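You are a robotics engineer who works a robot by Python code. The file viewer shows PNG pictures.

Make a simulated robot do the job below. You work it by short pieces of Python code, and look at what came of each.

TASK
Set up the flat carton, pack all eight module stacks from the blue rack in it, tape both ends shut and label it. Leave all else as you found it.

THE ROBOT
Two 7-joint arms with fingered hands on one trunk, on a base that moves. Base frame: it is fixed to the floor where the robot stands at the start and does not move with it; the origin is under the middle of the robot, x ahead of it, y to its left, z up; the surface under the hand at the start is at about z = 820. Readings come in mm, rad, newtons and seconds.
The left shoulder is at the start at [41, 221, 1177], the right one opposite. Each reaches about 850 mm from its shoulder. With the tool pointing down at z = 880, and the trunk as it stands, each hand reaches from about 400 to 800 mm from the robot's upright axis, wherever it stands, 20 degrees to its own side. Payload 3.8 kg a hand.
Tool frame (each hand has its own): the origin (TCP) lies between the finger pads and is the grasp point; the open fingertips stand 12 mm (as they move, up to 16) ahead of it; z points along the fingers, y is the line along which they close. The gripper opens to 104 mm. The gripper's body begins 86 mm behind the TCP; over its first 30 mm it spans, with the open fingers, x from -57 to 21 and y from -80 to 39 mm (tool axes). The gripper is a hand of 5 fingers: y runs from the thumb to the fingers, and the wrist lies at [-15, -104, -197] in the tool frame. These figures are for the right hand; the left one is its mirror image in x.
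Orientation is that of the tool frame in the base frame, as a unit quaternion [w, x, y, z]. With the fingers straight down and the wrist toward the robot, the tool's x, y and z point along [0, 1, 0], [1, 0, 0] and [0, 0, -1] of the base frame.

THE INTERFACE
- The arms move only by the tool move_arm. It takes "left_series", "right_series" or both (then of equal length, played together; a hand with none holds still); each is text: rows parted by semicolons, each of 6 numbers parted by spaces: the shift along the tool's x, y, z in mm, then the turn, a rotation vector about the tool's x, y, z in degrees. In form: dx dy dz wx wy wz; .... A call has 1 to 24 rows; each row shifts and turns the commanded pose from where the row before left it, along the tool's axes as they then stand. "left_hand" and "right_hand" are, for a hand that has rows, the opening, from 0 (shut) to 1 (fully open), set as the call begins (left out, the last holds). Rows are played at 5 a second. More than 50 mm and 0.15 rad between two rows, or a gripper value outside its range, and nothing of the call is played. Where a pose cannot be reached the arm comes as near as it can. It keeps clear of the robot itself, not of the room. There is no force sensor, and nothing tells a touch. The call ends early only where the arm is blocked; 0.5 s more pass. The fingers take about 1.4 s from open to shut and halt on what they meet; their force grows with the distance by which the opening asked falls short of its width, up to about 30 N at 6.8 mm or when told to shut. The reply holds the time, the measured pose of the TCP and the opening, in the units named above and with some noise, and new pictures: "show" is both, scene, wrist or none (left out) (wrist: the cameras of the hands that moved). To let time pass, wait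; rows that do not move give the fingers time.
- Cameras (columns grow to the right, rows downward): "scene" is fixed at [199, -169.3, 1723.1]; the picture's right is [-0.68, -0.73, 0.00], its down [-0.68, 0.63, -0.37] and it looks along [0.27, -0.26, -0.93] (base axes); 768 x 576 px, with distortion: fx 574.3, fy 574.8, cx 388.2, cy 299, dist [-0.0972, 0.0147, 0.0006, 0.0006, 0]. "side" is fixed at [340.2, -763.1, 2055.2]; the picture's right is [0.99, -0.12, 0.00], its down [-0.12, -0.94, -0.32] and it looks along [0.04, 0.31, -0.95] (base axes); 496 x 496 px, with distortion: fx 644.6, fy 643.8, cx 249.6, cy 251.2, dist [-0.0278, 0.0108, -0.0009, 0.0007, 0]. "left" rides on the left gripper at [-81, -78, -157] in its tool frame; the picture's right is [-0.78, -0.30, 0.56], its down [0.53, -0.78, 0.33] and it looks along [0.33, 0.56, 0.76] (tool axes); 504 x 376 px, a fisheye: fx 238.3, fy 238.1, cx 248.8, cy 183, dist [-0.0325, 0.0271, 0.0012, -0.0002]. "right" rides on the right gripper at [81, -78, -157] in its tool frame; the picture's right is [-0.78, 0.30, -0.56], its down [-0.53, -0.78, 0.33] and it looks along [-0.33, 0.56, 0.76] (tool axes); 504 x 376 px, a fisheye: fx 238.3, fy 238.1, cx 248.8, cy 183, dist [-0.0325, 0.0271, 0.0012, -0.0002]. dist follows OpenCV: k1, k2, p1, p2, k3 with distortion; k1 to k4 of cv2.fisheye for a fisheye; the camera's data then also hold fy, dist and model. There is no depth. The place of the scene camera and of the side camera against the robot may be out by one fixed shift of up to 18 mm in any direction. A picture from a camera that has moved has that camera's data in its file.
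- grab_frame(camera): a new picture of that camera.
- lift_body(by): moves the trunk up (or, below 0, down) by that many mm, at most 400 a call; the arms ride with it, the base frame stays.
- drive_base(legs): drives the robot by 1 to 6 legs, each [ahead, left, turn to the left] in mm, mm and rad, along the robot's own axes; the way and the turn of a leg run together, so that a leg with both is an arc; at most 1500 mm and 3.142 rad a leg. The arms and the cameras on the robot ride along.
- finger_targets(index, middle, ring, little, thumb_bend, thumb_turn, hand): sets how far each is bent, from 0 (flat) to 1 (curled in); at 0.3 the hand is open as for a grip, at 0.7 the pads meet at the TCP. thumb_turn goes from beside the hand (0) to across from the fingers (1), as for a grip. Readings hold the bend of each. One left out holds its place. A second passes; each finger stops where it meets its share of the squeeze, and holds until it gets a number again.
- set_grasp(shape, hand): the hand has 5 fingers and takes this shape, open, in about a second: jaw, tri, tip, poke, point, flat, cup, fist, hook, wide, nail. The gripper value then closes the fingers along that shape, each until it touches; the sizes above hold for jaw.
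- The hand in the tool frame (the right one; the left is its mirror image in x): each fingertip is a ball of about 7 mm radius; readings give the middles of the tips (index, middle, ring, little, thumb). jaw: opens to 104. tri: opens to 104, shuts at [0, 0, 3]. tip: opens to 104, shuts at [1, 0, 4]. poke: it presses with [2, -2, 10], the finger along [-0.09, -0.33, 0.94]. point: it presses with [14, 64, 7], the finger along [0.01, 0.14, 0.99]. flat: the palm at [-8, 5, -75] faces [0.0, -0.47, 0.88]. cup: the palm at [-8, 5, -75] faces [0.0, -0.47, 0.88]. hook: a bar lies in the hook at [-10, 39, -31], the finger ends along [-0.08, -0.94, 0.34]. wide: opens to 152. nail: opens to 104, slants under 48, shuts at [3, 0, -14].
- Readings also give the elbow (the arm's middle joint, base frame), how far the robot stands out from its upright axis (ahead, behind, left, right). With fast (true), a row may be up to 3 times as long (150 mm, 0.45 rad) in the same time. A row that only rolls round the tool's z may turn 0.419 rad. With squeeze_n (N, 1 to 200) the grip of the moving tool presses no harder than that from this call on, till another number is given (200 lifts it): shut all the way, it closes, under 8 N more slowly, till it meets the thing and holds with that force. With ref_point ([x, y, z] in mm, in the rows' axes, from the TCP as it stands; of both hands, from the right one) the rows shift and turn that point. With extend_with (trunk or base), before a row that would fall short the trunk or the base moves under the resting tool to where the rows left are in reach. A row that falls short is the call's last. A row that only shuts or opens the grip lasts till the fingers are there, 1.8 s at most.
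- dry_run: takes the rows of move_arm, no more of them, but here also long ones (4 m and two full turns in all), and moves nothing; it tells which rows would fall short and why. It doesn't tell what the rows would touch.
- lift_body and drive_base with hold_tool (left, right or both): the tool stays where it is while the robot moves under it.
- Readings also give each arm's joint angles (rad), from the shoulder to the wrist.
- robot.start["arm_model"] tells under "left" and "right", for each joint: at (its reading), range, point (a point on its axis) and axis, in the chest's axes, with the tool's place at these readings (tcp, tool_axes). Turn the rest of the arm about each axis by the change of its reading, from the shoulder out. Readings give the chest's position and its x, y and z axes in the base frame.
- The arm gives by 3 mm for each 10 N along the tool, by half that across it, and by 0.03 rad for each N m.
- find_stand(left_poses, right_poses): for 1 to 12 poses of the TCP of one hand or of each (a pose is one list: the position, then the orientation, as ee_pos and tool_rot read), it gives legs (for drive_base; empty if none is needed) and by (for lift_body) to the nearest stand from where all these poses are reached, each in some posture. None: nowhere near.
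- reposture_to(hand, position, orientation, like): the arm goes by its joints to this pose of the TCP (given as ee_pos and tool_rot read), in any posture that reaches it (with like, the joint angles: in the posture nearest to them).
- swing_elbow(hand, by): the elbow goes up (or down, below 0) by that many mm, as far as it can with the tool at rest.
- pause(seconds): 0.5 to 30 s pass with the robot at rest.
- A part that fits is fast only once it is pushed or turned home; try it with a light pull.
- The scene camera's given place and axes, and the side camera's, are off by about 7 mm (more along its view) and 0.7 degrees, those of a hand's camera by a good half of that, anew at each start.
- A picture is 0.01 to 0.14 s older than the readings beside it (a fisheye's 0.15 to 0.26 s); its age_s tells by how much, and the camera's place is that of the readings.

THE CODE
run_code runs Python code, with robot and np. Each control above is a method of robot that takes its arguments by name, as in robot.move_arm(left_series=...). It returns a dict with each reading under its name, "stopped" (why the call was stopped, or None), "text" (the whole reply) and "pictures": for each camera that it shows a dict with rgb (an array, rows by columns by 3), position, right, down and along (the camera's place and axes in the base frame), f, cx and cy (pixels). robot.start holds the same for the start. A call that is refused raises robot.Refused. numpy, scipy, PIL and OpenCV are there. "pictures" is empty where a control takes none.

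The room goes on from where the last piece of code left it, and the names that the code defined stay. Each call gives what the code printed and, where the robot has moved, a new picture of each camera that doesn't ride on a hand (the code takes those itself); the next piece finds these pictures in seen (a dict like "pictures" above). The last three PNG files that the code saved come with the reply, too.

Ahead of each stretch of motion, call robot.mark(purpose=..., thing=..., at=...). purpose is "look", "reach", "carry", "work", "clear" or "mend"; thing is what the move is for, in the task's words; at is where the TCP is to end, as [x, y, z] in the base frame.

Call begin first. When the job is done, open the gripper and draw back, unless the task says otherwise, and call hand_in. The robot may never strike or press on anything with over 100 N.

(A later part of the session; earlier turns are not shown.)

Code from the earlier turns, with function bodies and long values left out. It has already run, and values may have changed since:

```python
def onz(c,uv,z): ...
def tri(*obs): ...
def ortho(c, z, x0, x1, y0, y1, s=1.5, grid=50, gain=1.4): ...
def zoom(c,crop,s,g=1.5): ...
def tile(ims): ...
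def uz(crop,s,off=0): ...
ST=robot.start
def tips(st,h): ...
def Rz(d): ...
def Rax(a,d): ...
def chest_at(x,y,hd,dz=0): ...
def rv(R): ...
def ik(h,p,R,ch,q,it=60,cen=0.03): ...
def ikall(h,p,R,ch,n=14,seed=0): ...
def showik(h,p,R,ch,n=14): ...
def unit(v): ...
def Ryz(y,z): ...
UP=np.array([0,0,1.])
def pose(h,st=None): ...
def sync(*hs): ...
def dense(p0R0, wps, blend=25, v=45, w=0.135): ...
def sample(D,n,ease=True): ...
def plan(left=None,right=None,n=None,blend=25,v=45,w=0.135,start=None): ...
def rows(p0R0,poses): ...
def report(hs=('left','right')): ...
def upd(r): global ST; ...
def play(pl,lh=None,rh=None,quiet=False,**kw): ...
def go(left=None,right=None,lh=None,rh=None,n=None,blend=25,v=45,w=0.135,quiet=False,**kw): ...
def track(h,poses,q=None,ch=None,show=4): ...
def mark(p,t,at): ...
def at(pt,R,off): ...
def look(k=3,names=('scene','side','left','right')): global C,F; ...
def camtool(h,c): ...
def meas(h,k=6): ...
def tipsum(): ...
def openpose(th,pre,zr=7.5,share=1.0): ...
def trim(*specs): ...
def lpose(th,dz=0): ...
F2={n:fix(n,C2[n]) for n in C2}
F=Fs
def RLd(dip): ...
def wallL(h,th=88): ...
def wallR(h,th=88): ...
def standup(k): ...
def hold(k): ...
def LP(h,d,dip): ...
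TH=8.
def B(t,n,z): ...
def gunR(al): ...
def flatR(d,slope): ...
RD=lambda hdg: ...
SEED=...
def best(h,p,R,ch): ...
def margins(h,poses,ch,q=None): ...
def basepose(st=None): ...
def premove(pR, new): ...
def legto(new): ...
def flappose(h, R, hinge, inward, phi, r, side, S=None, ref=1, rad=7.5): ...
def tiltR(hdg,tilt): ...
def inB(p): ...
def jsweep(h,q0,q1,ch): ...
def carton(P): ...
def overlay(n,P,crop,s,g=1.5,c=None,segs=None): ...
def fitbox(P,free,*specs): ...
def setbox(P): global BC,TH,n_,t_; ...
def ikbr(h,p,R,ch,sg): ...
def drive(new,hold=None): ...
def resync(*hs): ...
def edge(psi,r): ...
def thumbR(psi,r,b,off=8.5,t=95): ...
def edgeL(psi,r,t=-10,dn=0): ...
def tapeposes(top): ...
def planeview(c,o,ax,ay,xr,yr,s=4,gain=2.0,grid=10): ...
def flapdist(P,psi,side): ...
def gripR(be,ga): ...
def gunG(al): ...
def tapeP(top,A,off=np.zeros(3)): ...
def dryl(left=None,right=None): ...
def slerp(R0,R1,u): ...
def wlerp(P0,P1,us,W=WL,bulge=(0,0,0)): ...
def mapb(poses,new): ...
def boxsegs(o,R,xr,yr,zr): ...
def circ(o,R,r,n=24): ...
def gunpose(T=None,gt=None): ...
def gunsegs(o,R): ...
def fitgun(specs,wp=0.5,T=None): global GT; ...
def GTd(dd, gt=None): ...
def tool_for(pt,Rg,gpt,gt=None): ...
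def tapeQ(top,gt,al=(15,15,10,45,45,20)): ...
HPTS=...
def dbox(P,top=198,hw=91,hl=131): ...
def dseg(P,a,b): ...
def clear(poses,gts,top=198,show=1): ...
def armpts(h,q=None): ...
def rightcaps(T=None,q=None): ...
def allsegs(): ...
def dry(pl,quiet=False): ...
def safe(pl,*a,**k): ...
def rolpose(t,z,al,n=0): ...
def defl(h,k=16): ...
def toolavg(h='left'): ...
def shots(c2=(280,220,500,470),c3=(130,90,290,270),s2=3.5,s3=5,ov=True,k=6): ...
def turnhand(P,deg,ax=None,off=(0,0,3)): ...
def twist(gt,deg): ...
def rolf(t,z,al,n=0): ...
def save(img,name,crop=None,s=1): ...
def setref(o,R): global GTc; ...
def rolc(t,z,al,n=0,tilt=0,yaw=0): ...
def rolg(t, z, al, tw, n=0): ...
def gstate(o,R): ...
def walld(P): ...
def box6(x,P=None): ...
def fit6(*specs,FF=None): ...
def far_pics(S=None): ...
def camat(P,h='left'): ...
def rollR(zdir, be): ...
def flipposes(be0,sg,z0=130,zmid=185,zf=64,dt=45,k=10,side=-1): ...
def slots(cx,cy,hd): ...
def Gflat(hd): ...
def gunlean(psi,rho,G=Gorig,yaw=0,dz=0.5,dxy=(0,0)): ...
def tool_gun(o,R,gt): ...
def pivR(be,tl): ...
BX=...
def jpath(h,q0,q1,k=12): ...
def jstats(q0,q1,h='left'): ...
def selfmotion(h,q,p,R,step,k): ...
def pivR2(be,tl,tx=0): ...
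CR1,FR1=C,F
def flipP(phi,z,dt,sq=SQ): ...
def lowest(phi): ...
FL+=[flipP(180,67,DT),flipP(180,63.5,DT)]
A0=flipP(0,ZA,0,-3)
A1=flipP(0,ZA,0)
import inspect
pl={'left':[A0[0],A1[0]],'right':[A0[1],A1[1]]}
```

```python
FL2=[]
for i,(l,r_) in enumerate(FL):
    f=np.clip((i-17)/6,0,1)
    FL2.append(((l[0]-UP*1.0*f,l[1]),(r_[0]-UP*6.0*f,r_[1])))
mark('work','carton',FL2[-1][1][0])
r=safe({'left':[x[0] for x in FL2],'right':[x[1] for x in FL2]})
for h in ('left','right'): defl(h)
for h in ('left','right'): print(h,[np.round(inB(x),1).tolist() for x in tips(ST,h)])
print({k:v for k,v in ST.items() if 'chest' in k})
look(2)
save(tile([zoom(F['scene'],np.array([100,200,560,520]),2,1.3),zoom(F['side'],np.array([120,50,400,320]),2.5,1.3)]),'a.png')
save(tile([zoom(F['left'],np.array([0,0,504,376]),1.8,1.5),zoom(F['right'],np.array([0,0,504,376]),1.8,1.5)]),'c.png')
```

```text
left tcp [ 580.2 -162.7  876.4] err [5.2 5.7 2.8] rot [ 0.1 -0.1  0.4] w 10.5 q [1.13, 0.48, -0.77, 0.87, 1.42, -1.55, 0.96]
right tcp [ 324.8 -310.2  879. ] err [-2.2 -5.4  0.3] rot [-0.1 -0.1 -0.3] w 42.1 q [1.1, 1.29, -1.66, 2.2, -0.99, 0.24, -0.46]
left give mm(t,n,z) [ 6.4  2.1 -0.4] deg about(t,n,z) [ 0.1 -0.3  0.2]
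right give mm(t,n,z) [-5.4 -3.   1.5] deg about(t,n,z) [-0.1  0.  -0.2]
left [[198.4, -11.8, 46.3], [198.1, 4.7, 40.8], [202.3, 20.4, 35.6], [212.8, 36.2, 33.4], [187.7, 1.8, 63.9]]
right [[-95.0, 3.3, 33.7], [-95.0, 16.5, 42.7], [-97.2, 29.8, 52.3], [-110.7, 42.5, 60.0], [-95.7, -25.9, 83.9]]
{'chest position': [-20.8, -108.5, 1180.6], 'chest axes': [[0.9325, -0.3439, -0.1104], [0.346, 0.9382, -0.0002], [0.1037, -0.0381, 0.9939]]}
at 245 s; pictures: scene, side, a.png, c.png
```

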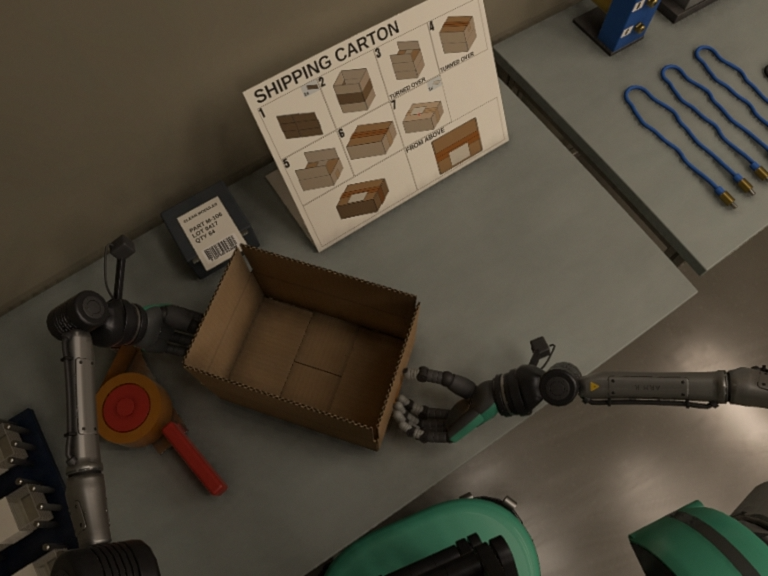

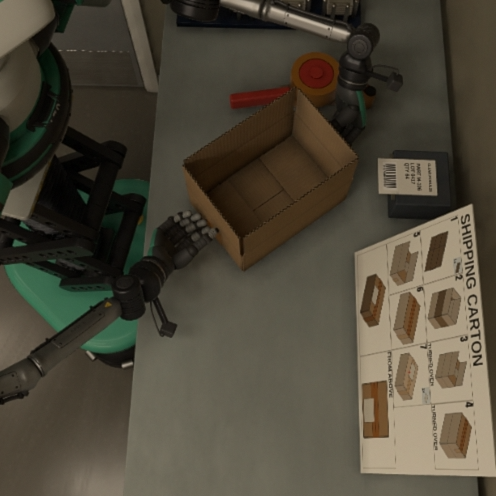

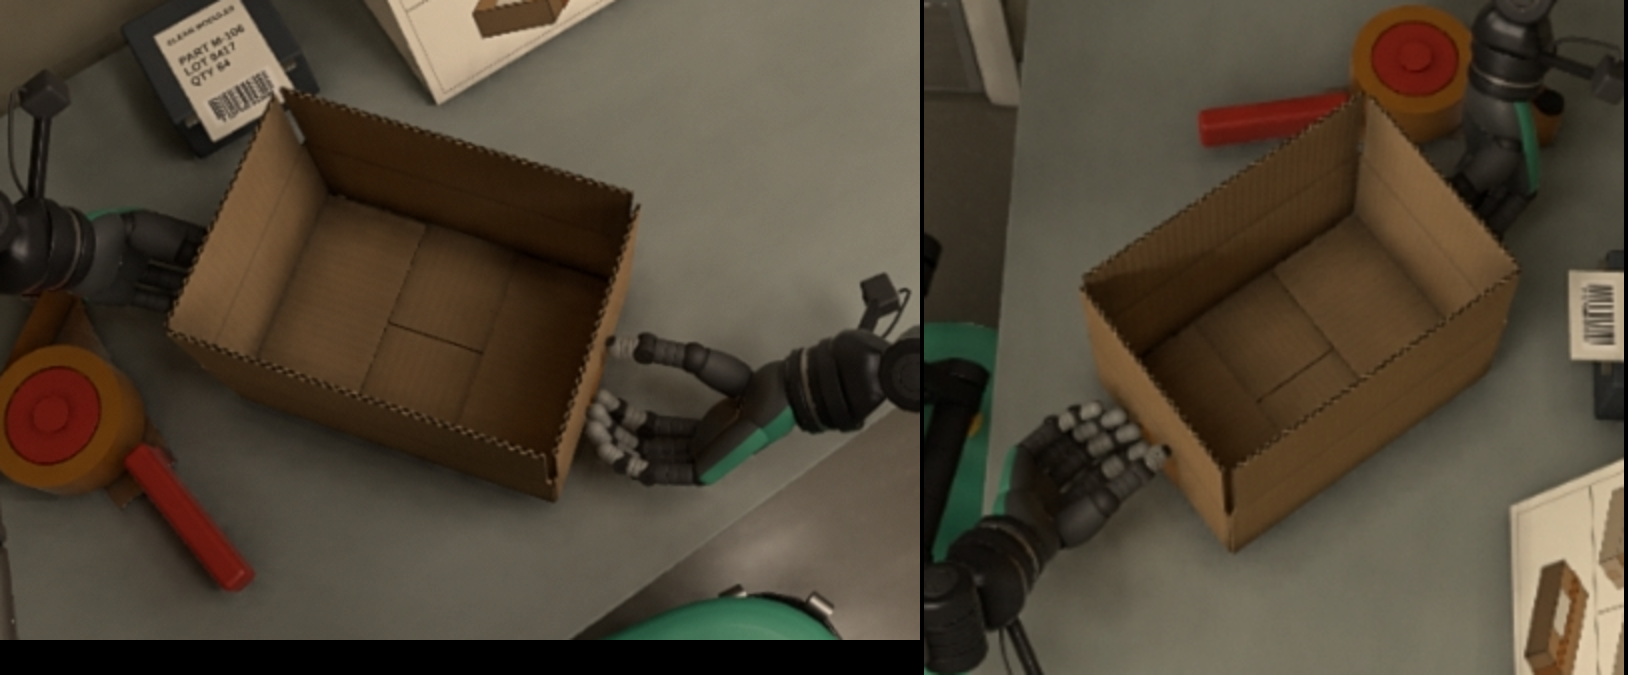

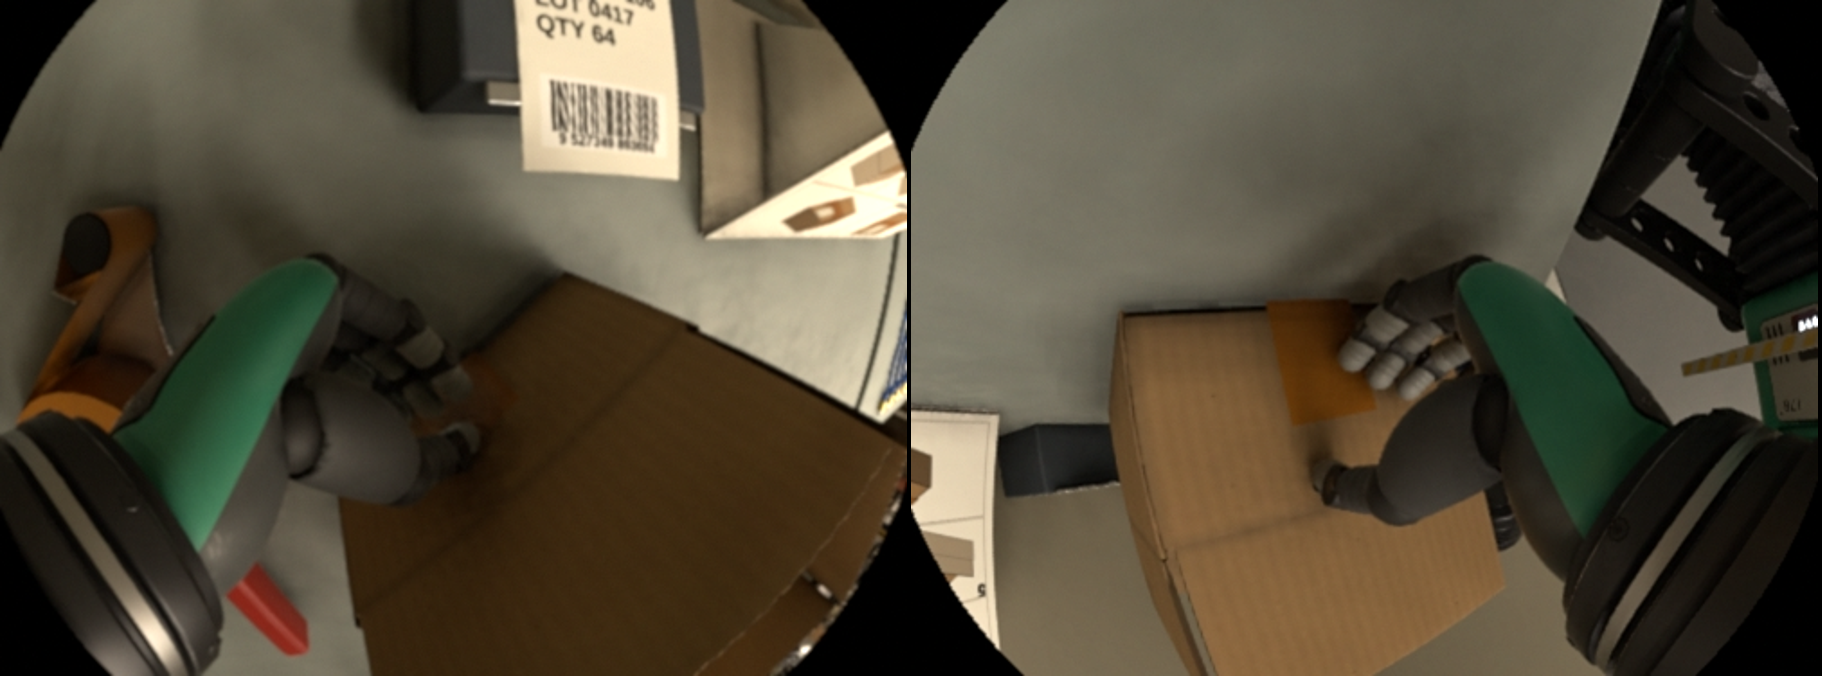

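```python
print(type(FR1), FR1.keys() if isinstance(FR1,dict) else None)
c=FR1 if 'rgb' in FR1 else FR1['left']
print(c['position'],c['along'])
save(zoom(c,np.array([0,0,504,376]),3.5,1.6),'a.png')
save(tile([zoom(F['scene'],np.array([0,390,130,576]),6,1.8),zoom(F['side'],np.array([160,0,380,60]),5,1.8)]),'b.png')
print(np.round(HPTS,0).tolist() if not isinstance(HPTS,dict) else HPTS)
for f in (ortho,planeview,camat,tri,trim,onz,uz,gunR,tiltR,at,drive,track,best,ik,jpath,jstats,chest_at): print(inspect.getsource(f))
```

```text
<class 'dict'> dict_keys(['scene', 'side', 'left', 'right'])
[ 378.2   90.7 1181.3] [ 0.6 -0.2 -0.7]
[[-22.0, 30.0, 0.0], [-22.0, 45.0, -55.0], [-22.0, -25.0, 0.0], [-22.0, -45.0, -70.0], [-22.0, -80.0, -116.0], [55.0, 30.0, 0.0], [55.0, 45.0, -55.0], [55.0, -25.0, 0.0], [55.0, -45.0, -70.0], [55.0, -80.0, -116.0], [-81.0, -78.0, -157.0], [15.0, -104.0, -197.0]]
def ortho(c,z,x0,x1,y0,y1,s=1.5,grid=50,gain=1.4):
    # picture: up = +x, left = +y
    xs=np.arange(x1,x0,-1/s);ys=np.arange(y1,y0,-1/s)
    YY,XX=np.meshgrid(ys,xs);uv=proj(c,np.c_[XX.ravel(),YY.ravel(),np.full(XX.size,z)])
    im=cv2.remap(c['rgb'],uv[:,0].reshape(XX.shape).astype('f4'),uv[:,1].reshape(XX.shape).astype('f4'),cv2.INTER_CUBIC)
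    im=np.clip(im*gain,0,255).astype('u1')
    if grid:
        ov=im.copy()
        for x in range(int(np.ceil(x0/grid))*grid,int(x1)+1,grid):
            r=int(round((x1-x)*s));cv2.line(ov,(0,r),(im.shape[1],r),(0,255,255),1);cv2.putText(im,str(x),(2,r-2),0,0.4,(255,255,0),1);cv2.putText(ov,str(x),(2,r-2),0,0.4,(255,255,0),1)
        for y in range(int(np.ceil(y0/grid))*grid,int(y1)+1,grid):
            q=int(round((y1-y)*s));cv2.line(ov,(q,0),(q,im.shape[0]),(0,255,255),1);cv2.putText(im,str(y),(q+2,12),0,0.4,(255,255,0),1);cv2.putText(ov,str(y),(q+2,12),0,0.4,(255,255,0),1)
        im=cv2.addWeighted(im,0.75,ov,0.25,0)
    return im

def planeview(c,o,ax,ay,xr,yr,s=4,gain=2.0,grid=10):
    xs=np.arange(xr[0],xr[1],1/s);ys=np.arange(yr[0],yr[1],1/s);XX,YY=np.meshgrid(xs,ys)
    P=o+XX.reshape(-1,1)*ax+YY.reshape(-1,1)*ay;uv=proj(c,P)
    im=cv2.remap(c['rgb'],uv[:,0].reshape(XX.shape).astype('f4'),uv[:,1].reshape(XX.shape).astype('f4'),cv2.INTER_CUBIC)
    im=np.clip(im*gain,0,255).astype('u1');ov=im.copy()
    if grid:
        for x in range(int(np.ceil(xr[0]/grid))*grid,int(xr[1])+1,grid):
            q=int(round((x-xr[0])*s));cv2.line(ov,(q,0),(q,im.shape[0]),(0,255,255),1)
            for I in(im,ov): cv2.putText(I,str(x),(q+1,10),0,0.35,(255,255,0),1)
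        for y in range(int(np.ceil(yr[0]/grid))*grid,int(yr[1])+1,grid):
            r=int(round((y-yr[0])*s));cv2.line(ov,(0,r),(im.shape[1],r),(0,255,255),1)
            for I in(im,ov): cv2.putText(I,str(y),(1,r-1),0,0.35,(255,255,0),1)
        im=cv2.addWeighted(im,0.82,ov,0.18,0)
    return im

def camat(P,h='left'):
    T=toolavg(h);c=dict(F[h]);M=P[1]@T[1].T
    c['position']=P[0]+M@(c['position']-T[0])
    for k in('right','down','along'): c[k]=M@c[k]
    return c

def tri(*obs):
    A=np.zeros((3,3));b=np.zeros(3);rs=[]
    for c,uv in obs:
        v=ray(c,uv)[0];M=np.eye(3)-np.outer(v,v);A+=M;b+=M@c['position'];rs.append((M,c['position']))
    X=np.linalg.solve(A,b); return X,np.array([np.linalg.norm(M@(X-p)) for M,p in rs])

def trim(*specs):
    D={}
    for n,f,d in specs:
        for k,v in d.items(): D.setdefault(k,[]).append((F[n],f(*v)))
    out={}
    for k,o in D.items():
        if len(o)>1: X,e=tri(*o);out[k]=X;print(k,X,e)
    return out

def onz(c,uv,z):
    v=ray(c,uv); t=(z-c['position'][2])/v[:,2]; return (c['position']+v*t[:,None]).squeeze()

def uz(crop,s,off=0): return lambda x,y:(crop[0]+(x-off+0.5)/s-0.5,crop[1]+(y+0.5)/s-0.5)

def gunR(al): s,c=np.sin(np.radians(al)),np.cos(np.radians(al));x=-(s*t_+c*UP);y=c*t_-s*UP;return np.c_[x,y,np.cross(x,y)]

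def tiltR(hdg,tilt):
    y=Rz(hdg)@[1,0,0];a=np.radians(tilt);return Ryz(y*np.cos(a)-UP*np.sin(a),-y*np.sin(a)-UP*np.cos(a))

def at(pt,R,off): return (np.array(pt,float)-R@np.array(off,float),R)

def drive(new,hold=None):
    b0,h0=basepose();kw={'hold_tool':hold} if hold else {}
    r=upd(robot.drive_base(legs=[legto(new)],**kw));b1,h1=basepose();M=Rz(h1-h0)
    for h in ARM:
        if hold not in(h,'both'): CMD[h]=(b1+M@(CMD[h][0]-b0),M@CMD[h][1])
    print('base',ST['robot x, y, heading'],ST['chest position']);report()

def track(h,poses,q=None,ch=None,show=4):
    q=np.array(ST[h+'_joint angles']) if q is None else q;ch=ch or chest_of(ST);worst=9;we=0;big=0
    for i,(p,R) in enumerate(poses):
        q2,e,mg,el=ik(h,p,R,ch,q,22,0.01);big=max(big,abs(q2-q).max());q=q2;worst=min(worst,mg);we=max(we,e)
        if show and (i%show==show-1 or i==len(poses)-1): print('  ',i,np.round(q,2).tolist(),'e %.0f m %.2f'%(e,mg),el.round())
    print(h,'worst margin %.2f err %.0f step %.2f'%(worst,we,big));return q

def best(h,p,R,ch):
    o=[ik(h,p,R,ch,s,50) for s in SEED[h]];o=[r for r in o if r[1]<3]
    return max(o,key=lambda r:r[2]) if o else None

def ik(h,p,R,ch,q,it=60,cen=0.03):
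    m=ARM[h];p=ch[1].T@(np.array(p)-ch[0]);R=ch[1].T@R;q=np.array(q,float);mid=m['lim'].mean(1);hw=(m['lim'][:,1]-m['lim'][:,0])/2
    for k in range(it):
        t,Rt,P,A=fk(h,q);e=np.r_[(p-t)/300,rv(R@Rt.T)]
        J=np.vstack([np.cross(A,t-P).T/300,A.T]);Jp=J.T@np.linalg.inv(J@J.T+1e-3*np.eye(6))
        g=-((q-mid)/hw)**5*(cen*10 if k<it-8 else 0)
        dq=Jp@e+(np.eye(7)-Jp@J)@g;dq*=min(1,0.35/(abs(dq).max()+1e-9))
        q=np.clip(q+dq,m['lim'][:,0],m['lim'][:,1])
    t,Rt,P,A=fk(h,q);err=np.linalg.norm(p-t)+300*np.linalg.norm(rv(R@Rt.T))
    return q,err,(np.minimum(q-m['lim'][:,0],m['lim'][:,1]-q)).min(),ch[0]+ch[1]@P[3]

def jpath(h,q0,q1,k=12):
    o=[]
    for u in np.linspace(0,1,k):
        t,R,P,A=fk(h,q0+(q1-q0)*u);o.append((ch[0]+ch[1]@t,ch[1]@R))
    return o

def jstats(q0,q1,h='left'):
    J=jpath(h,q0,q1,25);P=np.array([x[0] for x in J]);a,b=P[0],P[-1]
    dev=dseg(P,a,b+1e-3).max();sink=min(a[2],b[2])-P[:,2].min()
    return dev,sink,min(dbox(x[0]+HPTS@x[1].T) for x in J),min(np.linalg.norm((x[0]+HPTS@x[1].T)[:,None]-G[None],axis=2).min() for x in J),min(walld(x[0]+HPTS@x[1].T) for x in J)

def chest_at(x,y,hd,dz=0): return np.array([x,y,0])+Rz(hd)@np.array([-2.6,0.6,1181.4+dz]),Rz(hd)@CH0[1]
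at 245 s; pictures: a.png, b.png
```

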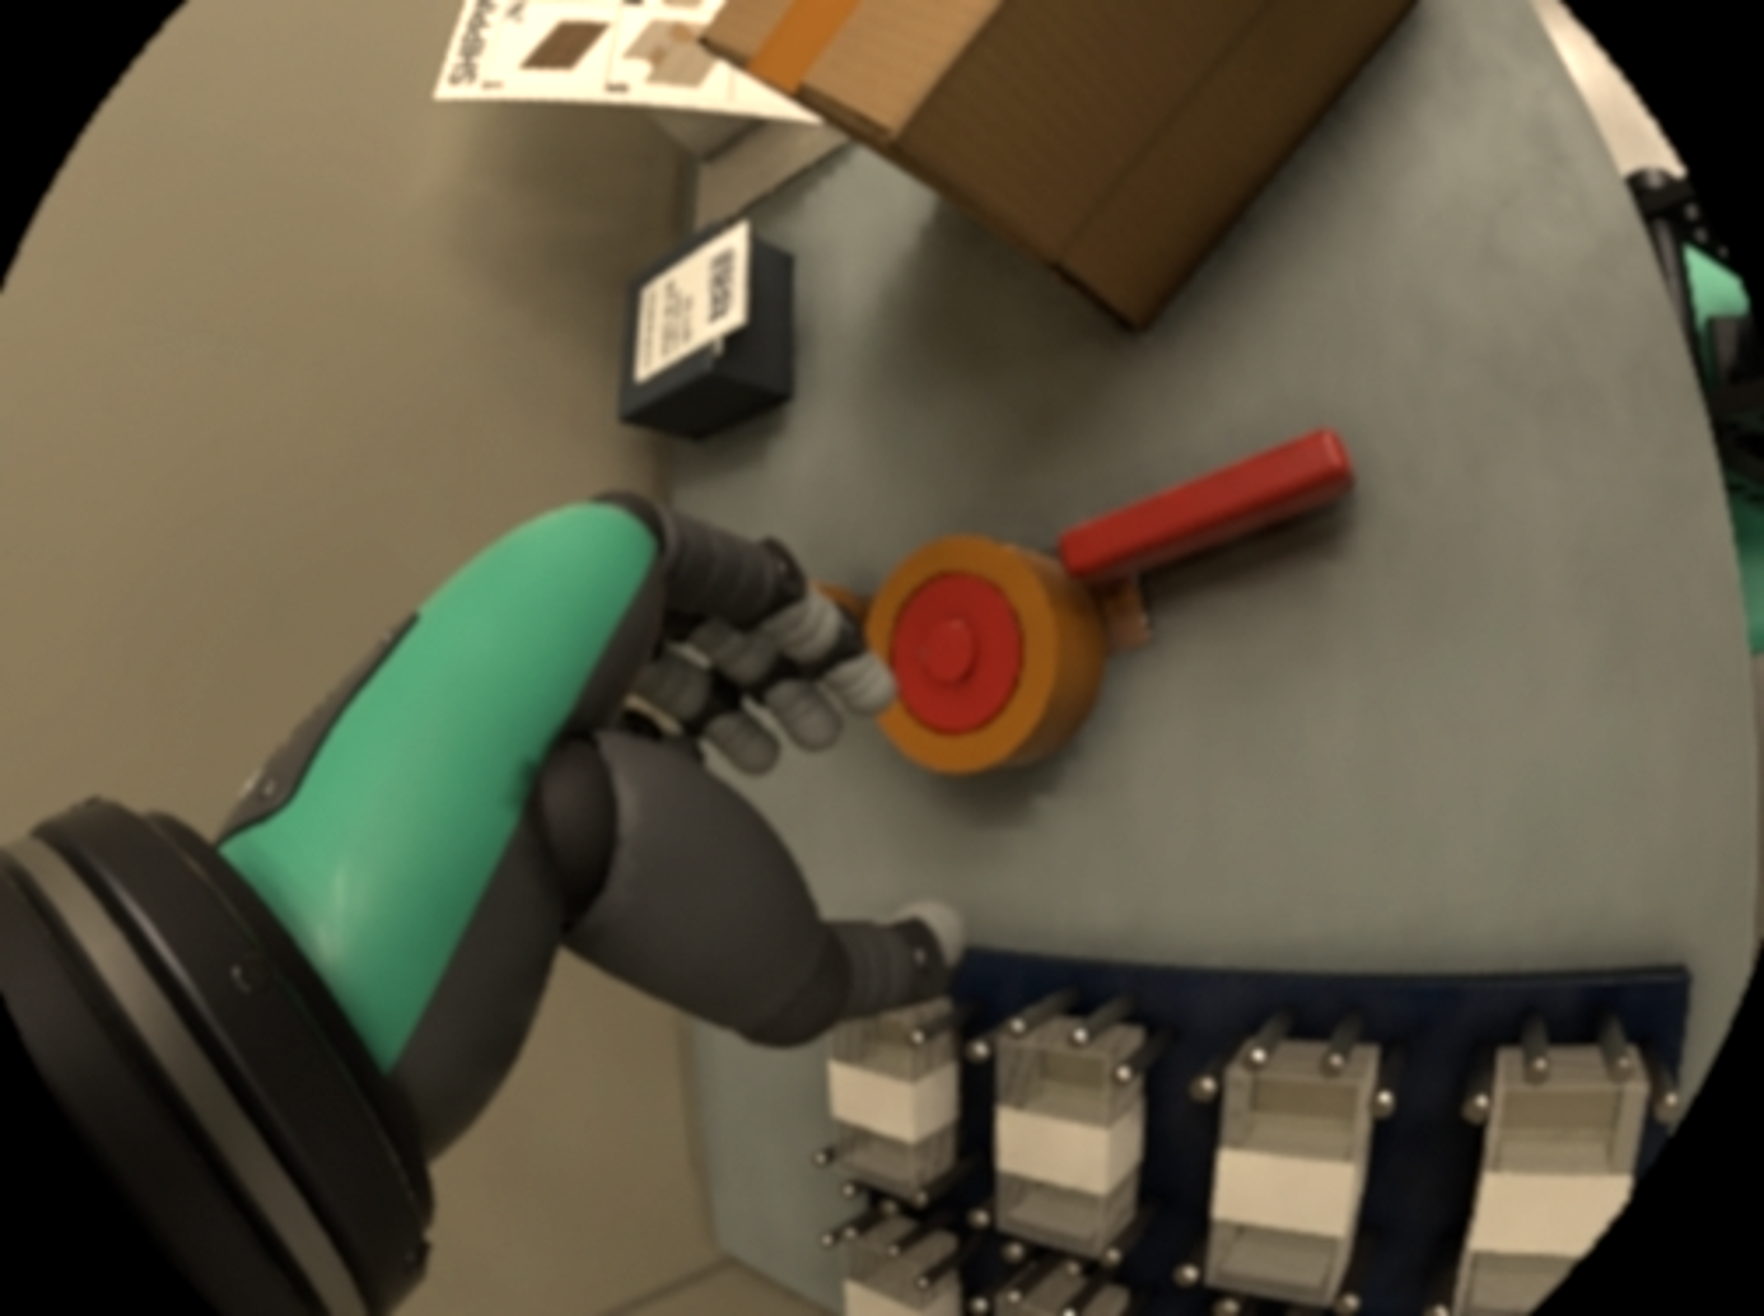

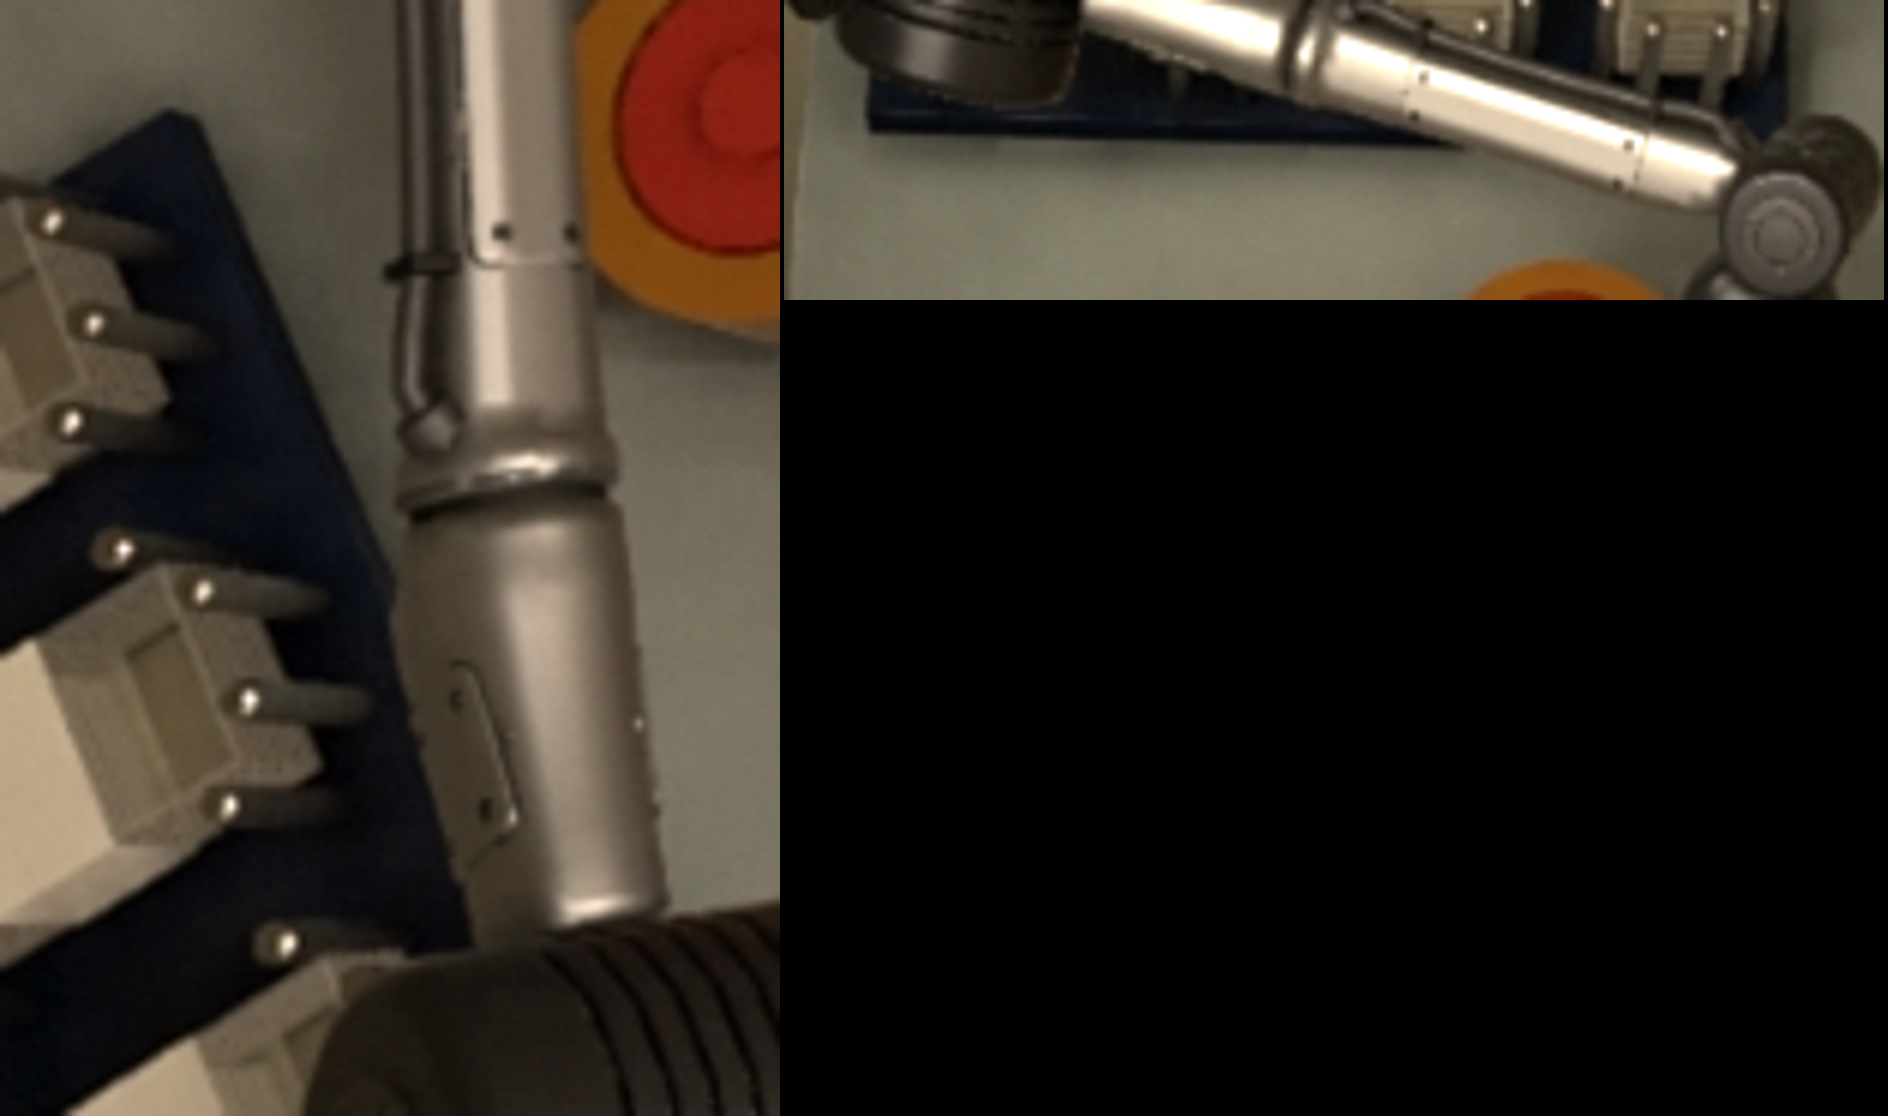

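```python
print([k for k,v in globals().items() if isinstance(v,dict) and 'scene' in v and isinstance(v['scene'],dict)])
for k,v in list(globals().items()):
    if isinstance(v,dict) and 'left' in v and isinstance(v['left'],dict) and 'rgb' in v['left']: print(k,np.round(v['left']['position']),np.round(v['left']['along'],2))
ims=[ortho(c,890,280,760,150,460,2,50,1.9) for c in (FR1['left'],FR1['scene'],F2['left'])]
save(tile(ims),'a.png')
save(zoom(F2['left'],np.array([0,0,504,376]),3.5,1.6),'b.png')
```

```text
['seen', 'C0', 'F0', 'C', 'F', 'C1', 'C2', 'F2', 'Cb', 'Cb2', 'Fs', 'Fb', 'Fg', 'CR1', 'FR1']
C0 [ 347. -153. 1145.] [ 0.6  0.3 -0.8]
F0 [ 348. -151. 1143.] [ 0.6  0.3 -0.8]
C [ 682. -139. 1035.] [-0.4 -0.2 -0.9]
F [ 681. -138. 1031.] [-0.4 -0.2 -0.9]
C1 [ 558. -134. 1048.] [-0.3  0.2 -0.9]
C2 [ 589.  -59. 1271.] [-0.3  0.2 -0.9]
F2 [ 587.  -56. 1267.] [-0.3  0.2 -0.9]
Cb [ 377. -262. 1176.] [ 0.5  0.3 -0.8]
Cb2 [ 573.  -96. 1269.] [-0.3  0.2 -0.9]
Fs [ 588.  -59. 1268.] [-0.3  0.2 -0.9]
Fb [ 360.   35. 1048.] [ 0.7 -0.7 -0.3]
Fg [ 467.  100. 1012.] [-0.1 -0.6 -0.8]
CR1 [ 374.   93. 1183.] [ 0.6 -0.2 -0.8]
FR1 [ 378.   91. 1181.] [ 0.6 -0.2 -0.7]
at 245 s; pictures: a.png, b.png
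```

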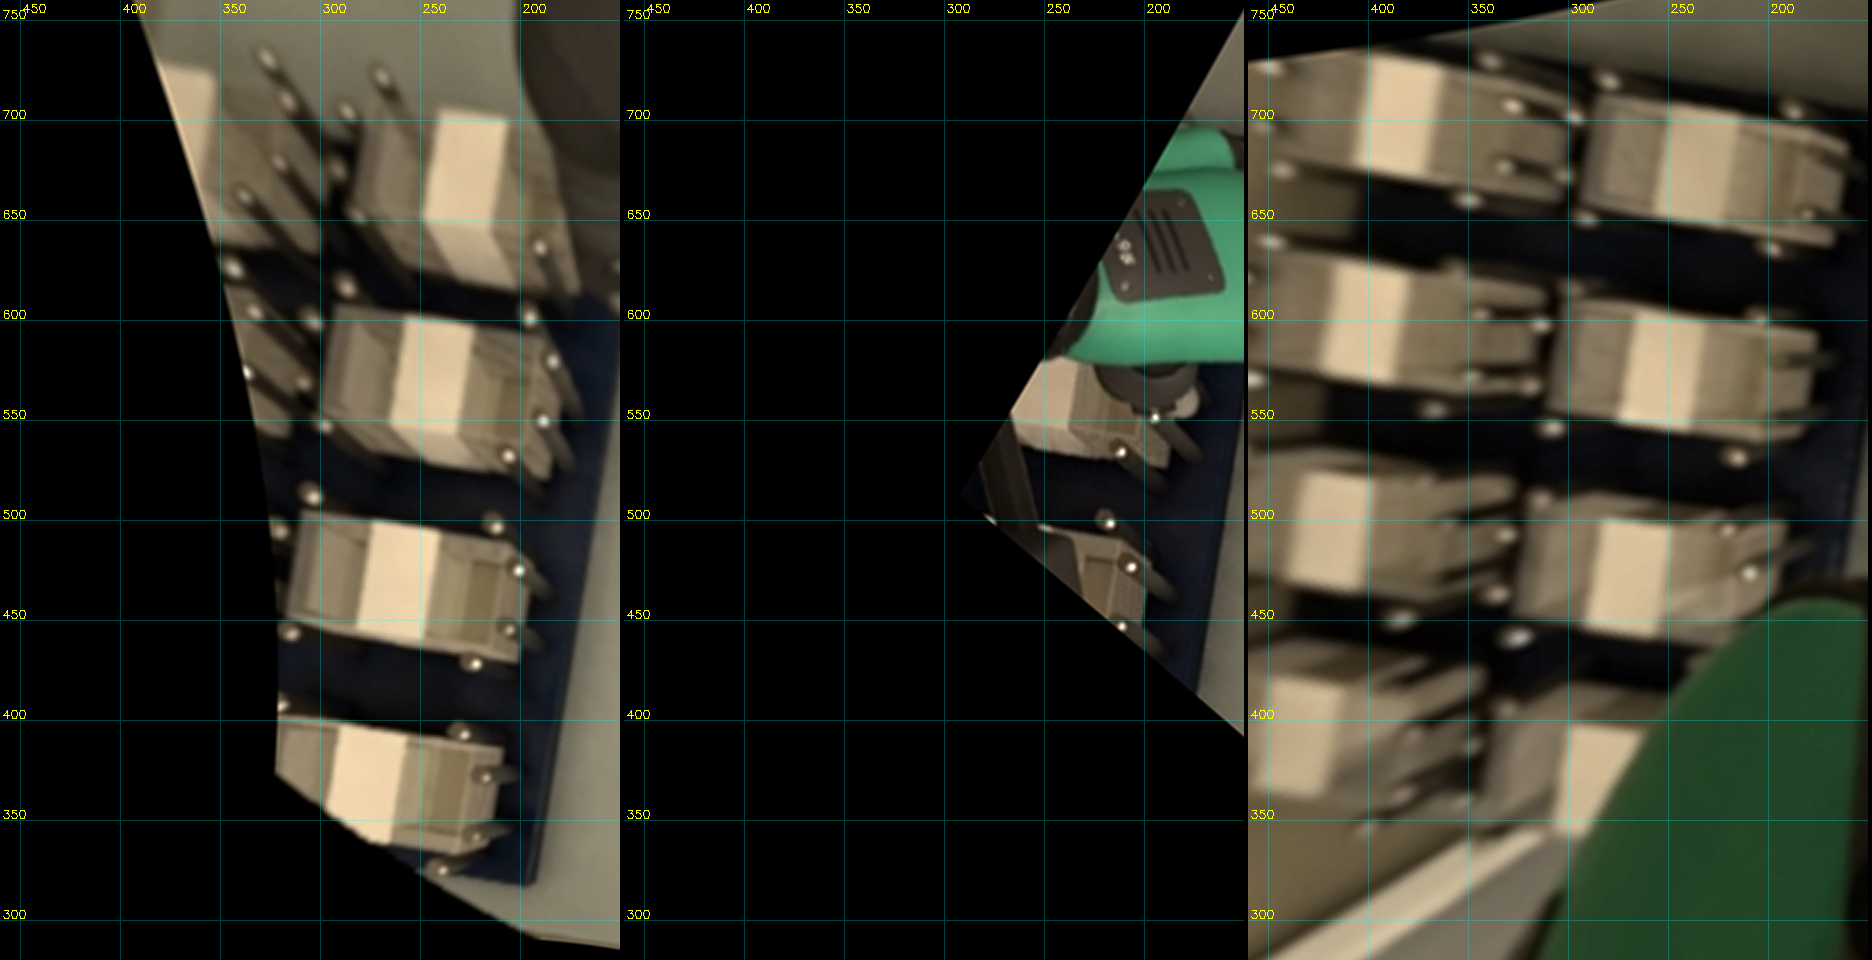

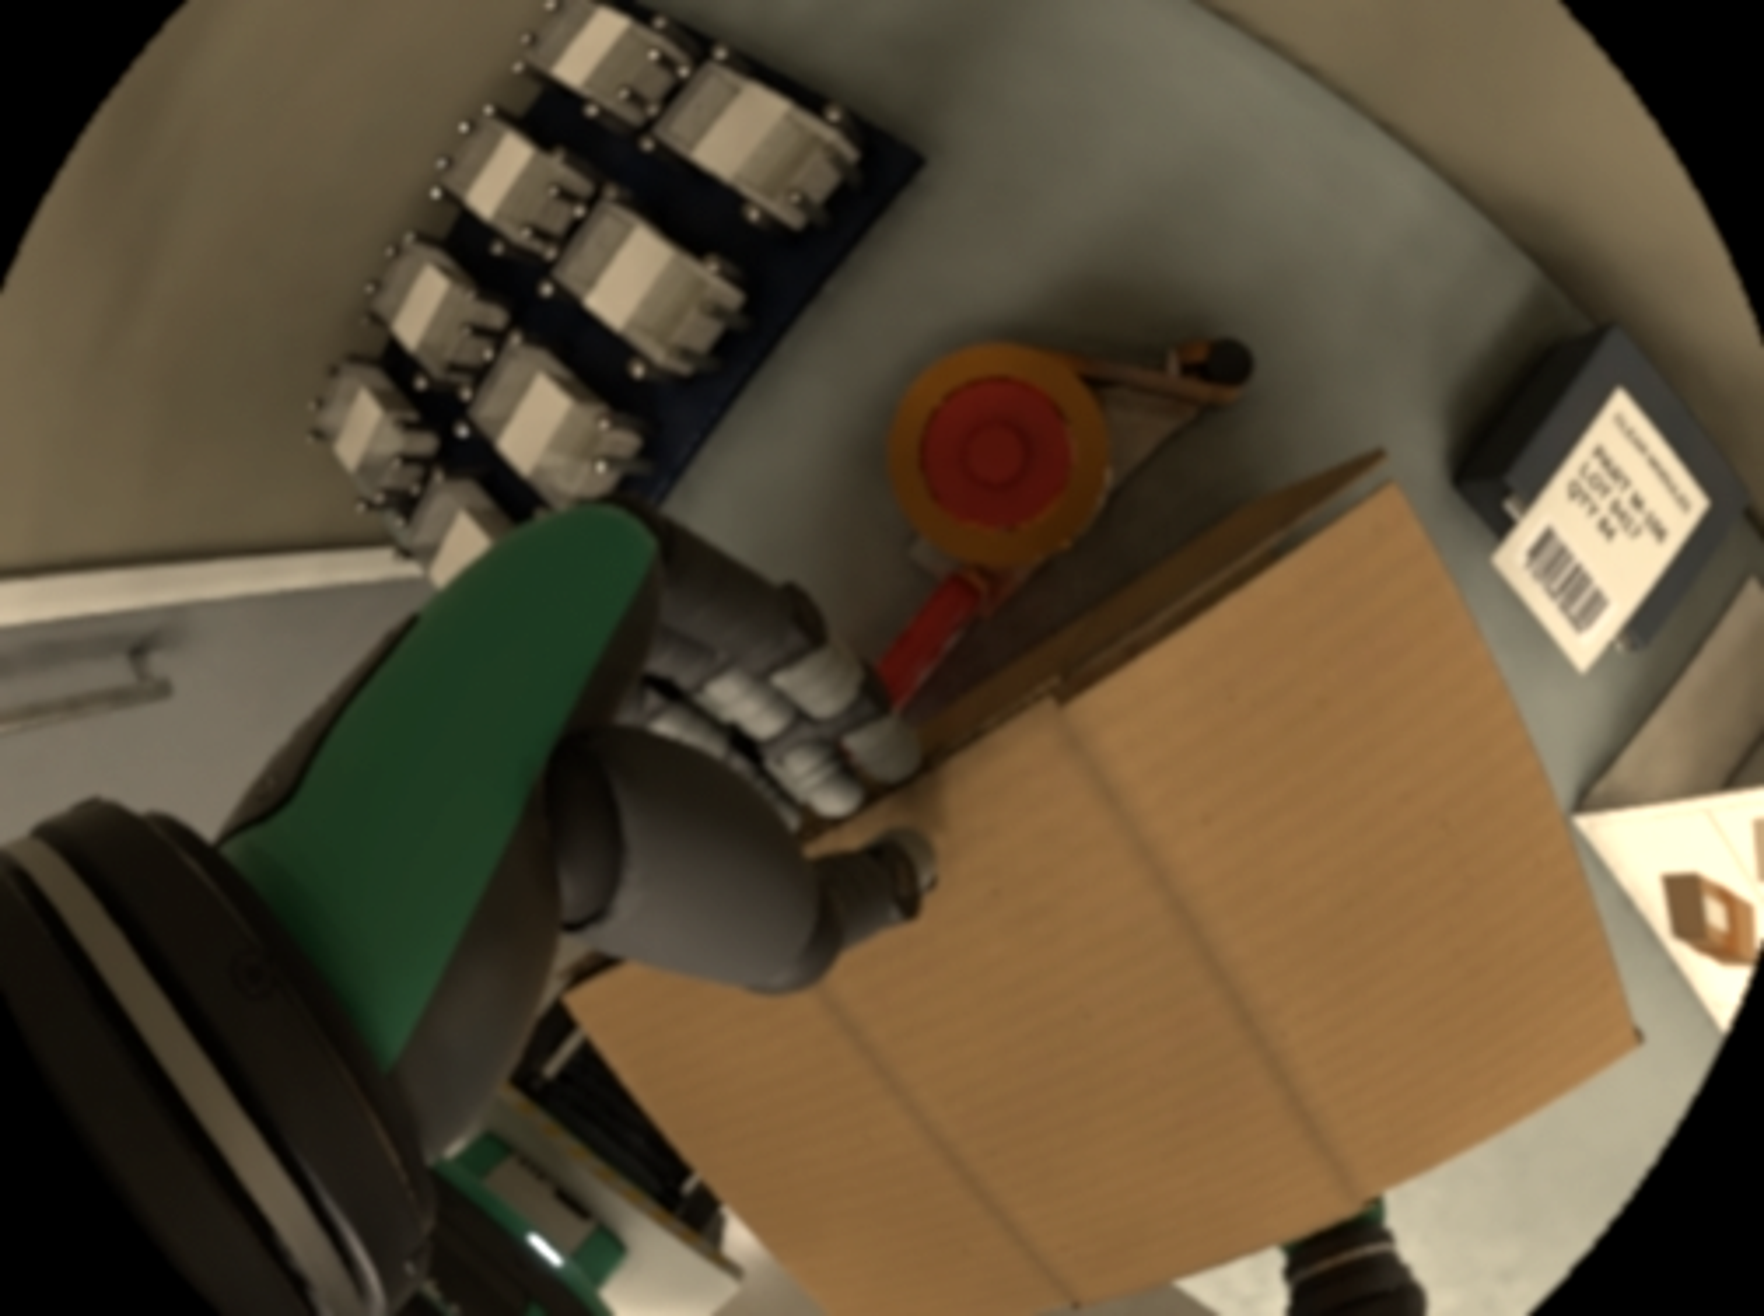

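```python
u1=uz(np.array([100,200,560,520]),2);u2=uz(np.array([120,50,400,320]),2.5,924)
P0={**BX,'x':447,'y':-233,'zb':0,'n':0,'f':0,'l':0,'r':0,'H':103}
BU=fitbox(P0,['x','y','h','sk','H'],('scene',u1,{'lfr':(288,90),'lnr':(632,192),'lnl':(551,455),'lfl':(170,331),'gnl':(555,499)}),('side',u2,{'lnl':(1087,278),'lfl':(1357,96),'lfr':(1519,270),'lnr':(1234,469),'gnr':(1233,550)}))
save(tile([overlay('scene',BU,np.array([150,220,450,470]),3.2,1.5),overlay('side',BU,np.array([160,70,380,290]),4,1.5)]),'a.png')
```

```text
{'x': 452.6, 'y': -237.8, 'h': 29.2, 'sk': 0.2, 'zb': 0.0, 'n': 0.0, 'f': 0.0, 'l': 0.0, 'r': 0.0, 'W': 183.7, 'L': 263.1, 'H': 100.0}
resid mm {'lfr@0': 8.2, 'lnr@1': 1.0, 'lnl@2': 3.5, 'lfl@3': 3.0, 'gnl@4': 2.9, 'lnl@5': 4.9, 'lfl@6': 6.4, 'lfr@7': 3.4, 'lnr@8': 2.9, 'gnr@9': 4.3}
at 245 s; pictures: a.png
```

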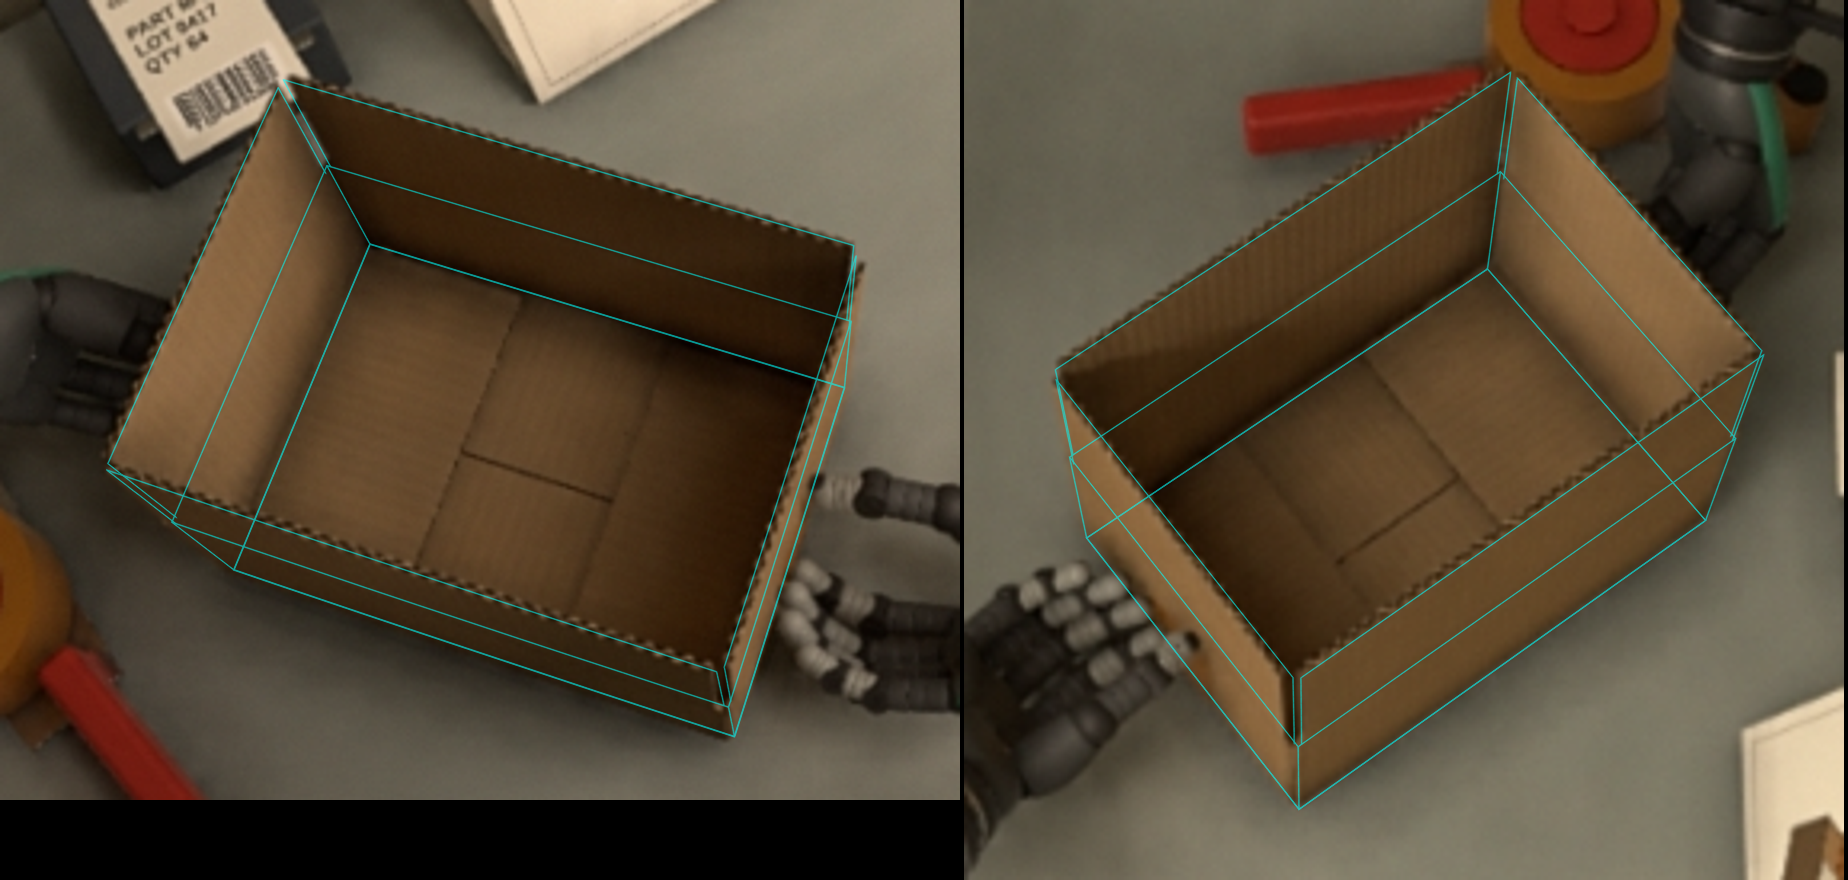

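```python
setbox(BU); BX=BU
RH=-9.0;ru=Rz(RH)@[1,0,0];rv_=Rz(RH)@[0,1,0]
S0=np.array([362,277,890.])
SC={(i,j):S0+ru*103.4*i+rv_*115*j for i in range(4) for j in range(2)}
def pickP(c,dz=0,tilt=0,ox=15,dep=10): 
    R=tiltR(RH,tilt);return (c-rv_*ox+UP*(dz-dep),R)
def boxP(t,n,z,tilt=0,ox=15): return (B(t,n-ox,z),tiltR(TH,tilt))
print(tiltR(0,15).round(2))
for st in [(-24,-108,-20.3),(-50,-100,-20.3),(-45,-110,-15),(-40,-125,-12)]:
    ch_=chest_at(*st);print(st)
    for k in [(0,0),(0,1),(3,0),(3,1)]:
        print(k,margins('left',[pickP(SC[k],dz) for dz in (0,40,80,140,200)],ch_))
    for t,n in [(60,-45),(60,45),(-20,-45),(-20,45)]:
        print((t,n),margins('left',[boxP(t,n,z) for z in (52,150,260)],ch_))
    print('rake',margins('left',[boxP(-85,n,60,30) for n in (-45,45)],ch_))
print(SEED['left'])
```

```text
[[-0.   1.  -0.3]
 [ 1.   0.  -0. ]
 [ 0.  -0.3 -1. ]]
(-24, -108, -20.3)
(0, 0) 0.13 0.06  --  0.01 0.12
(0, 1) 0.23 0.13 0.07 0.09 0.16
(3, 0) 1.11 1.08 1.06 0.93 0.77
(3, 1) 0.96 1.00 1.02 0.92 0.76
(60, -45) 0.50 0.43 0.35
(60, 45) 0.46 0.40 0.32
(-20, -45) 0.43 0.39 0.31
(-20, 45) 0.43 0.39 0.31
rake 0.57 0.59
(-50, -100, -20.3)
(0, 0) 0.17 0.13 0.11 0.12 0.17
(0, 1) 0.28 0.19 0.16 0.17 0.23
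(3, 0) 1.23 1.15 1.06 0.92 0.77
(3, 1) 0.78 0.83 0.86 0.85 0.76
(60, -45) 0.52 0.44 0.36
(60, 45) 0.48 0.41 0.33
(-20, -45) 0.41 0.39 0.32
(-20, 45) 0.44 0.40 0.32
rake 0.53 0.59
(-45, -110, -15)
(0, 0) 0.20 0.17 0.14 0.15 0.20
(0, 1) 0.39 0.33 0.29 0.30 0.35
(3, 0) 1.15 1.13 1.04 0.90 0.78
(3, 1) 0.64 0.70 0.74 0.72 0.64
(60, -45) 0.41 0.44 0.37
(60, 45) 0.51 0.44 0.36
(-20, -45) 0.33 0.34 0.33
(-20, 45) 0.46 0.42 0.34
rake 0.44 0.60
(-40, -125, -12)
(0, 0) 0.24 0.21 0.19 0.19 0.24
(0, 1) 0.45 0.40 0.37 0.37 0.42
(3, 0) 1.09 1.12 1.04 0.90 0.78
(3, 1) 0.48 0.57 0.61 0.60 0.48
(60, -45) 0.41 0.42 0.39
(60, 45) 0.52 0.46 0.38
(-20, -45) 0.33 0.33 0.32
(-20, 45) 0.47 0.43 0.36
rake 0.42 0.60
[[0.4, 0.5, -0.9, 2, -0.4, -0.3, 2.5], [1.3, 0.5, -1.3, 1.5, 2, -1.3, 1.7], [1.2, 0.3, -1.2, 1.9, 0.5, -1.7, 0.5], [1.2, 0.6, -1.2, 1.8, -1.5, 1.1, -1.0], [1.5, 0.8, -1.5, 2, 1.2, -0.5, 1], [1, 1.2, -1.2, 2, 0, -1, 1], [1.8, 0.3, -1.3, 1.6, 1.2, -1.6, 1.1], [1.7, 0.7, -1.1, 1.3, 1.9, -1.5, -0.7]]
at 245 s; pictures: none, as the robot has not moved
```

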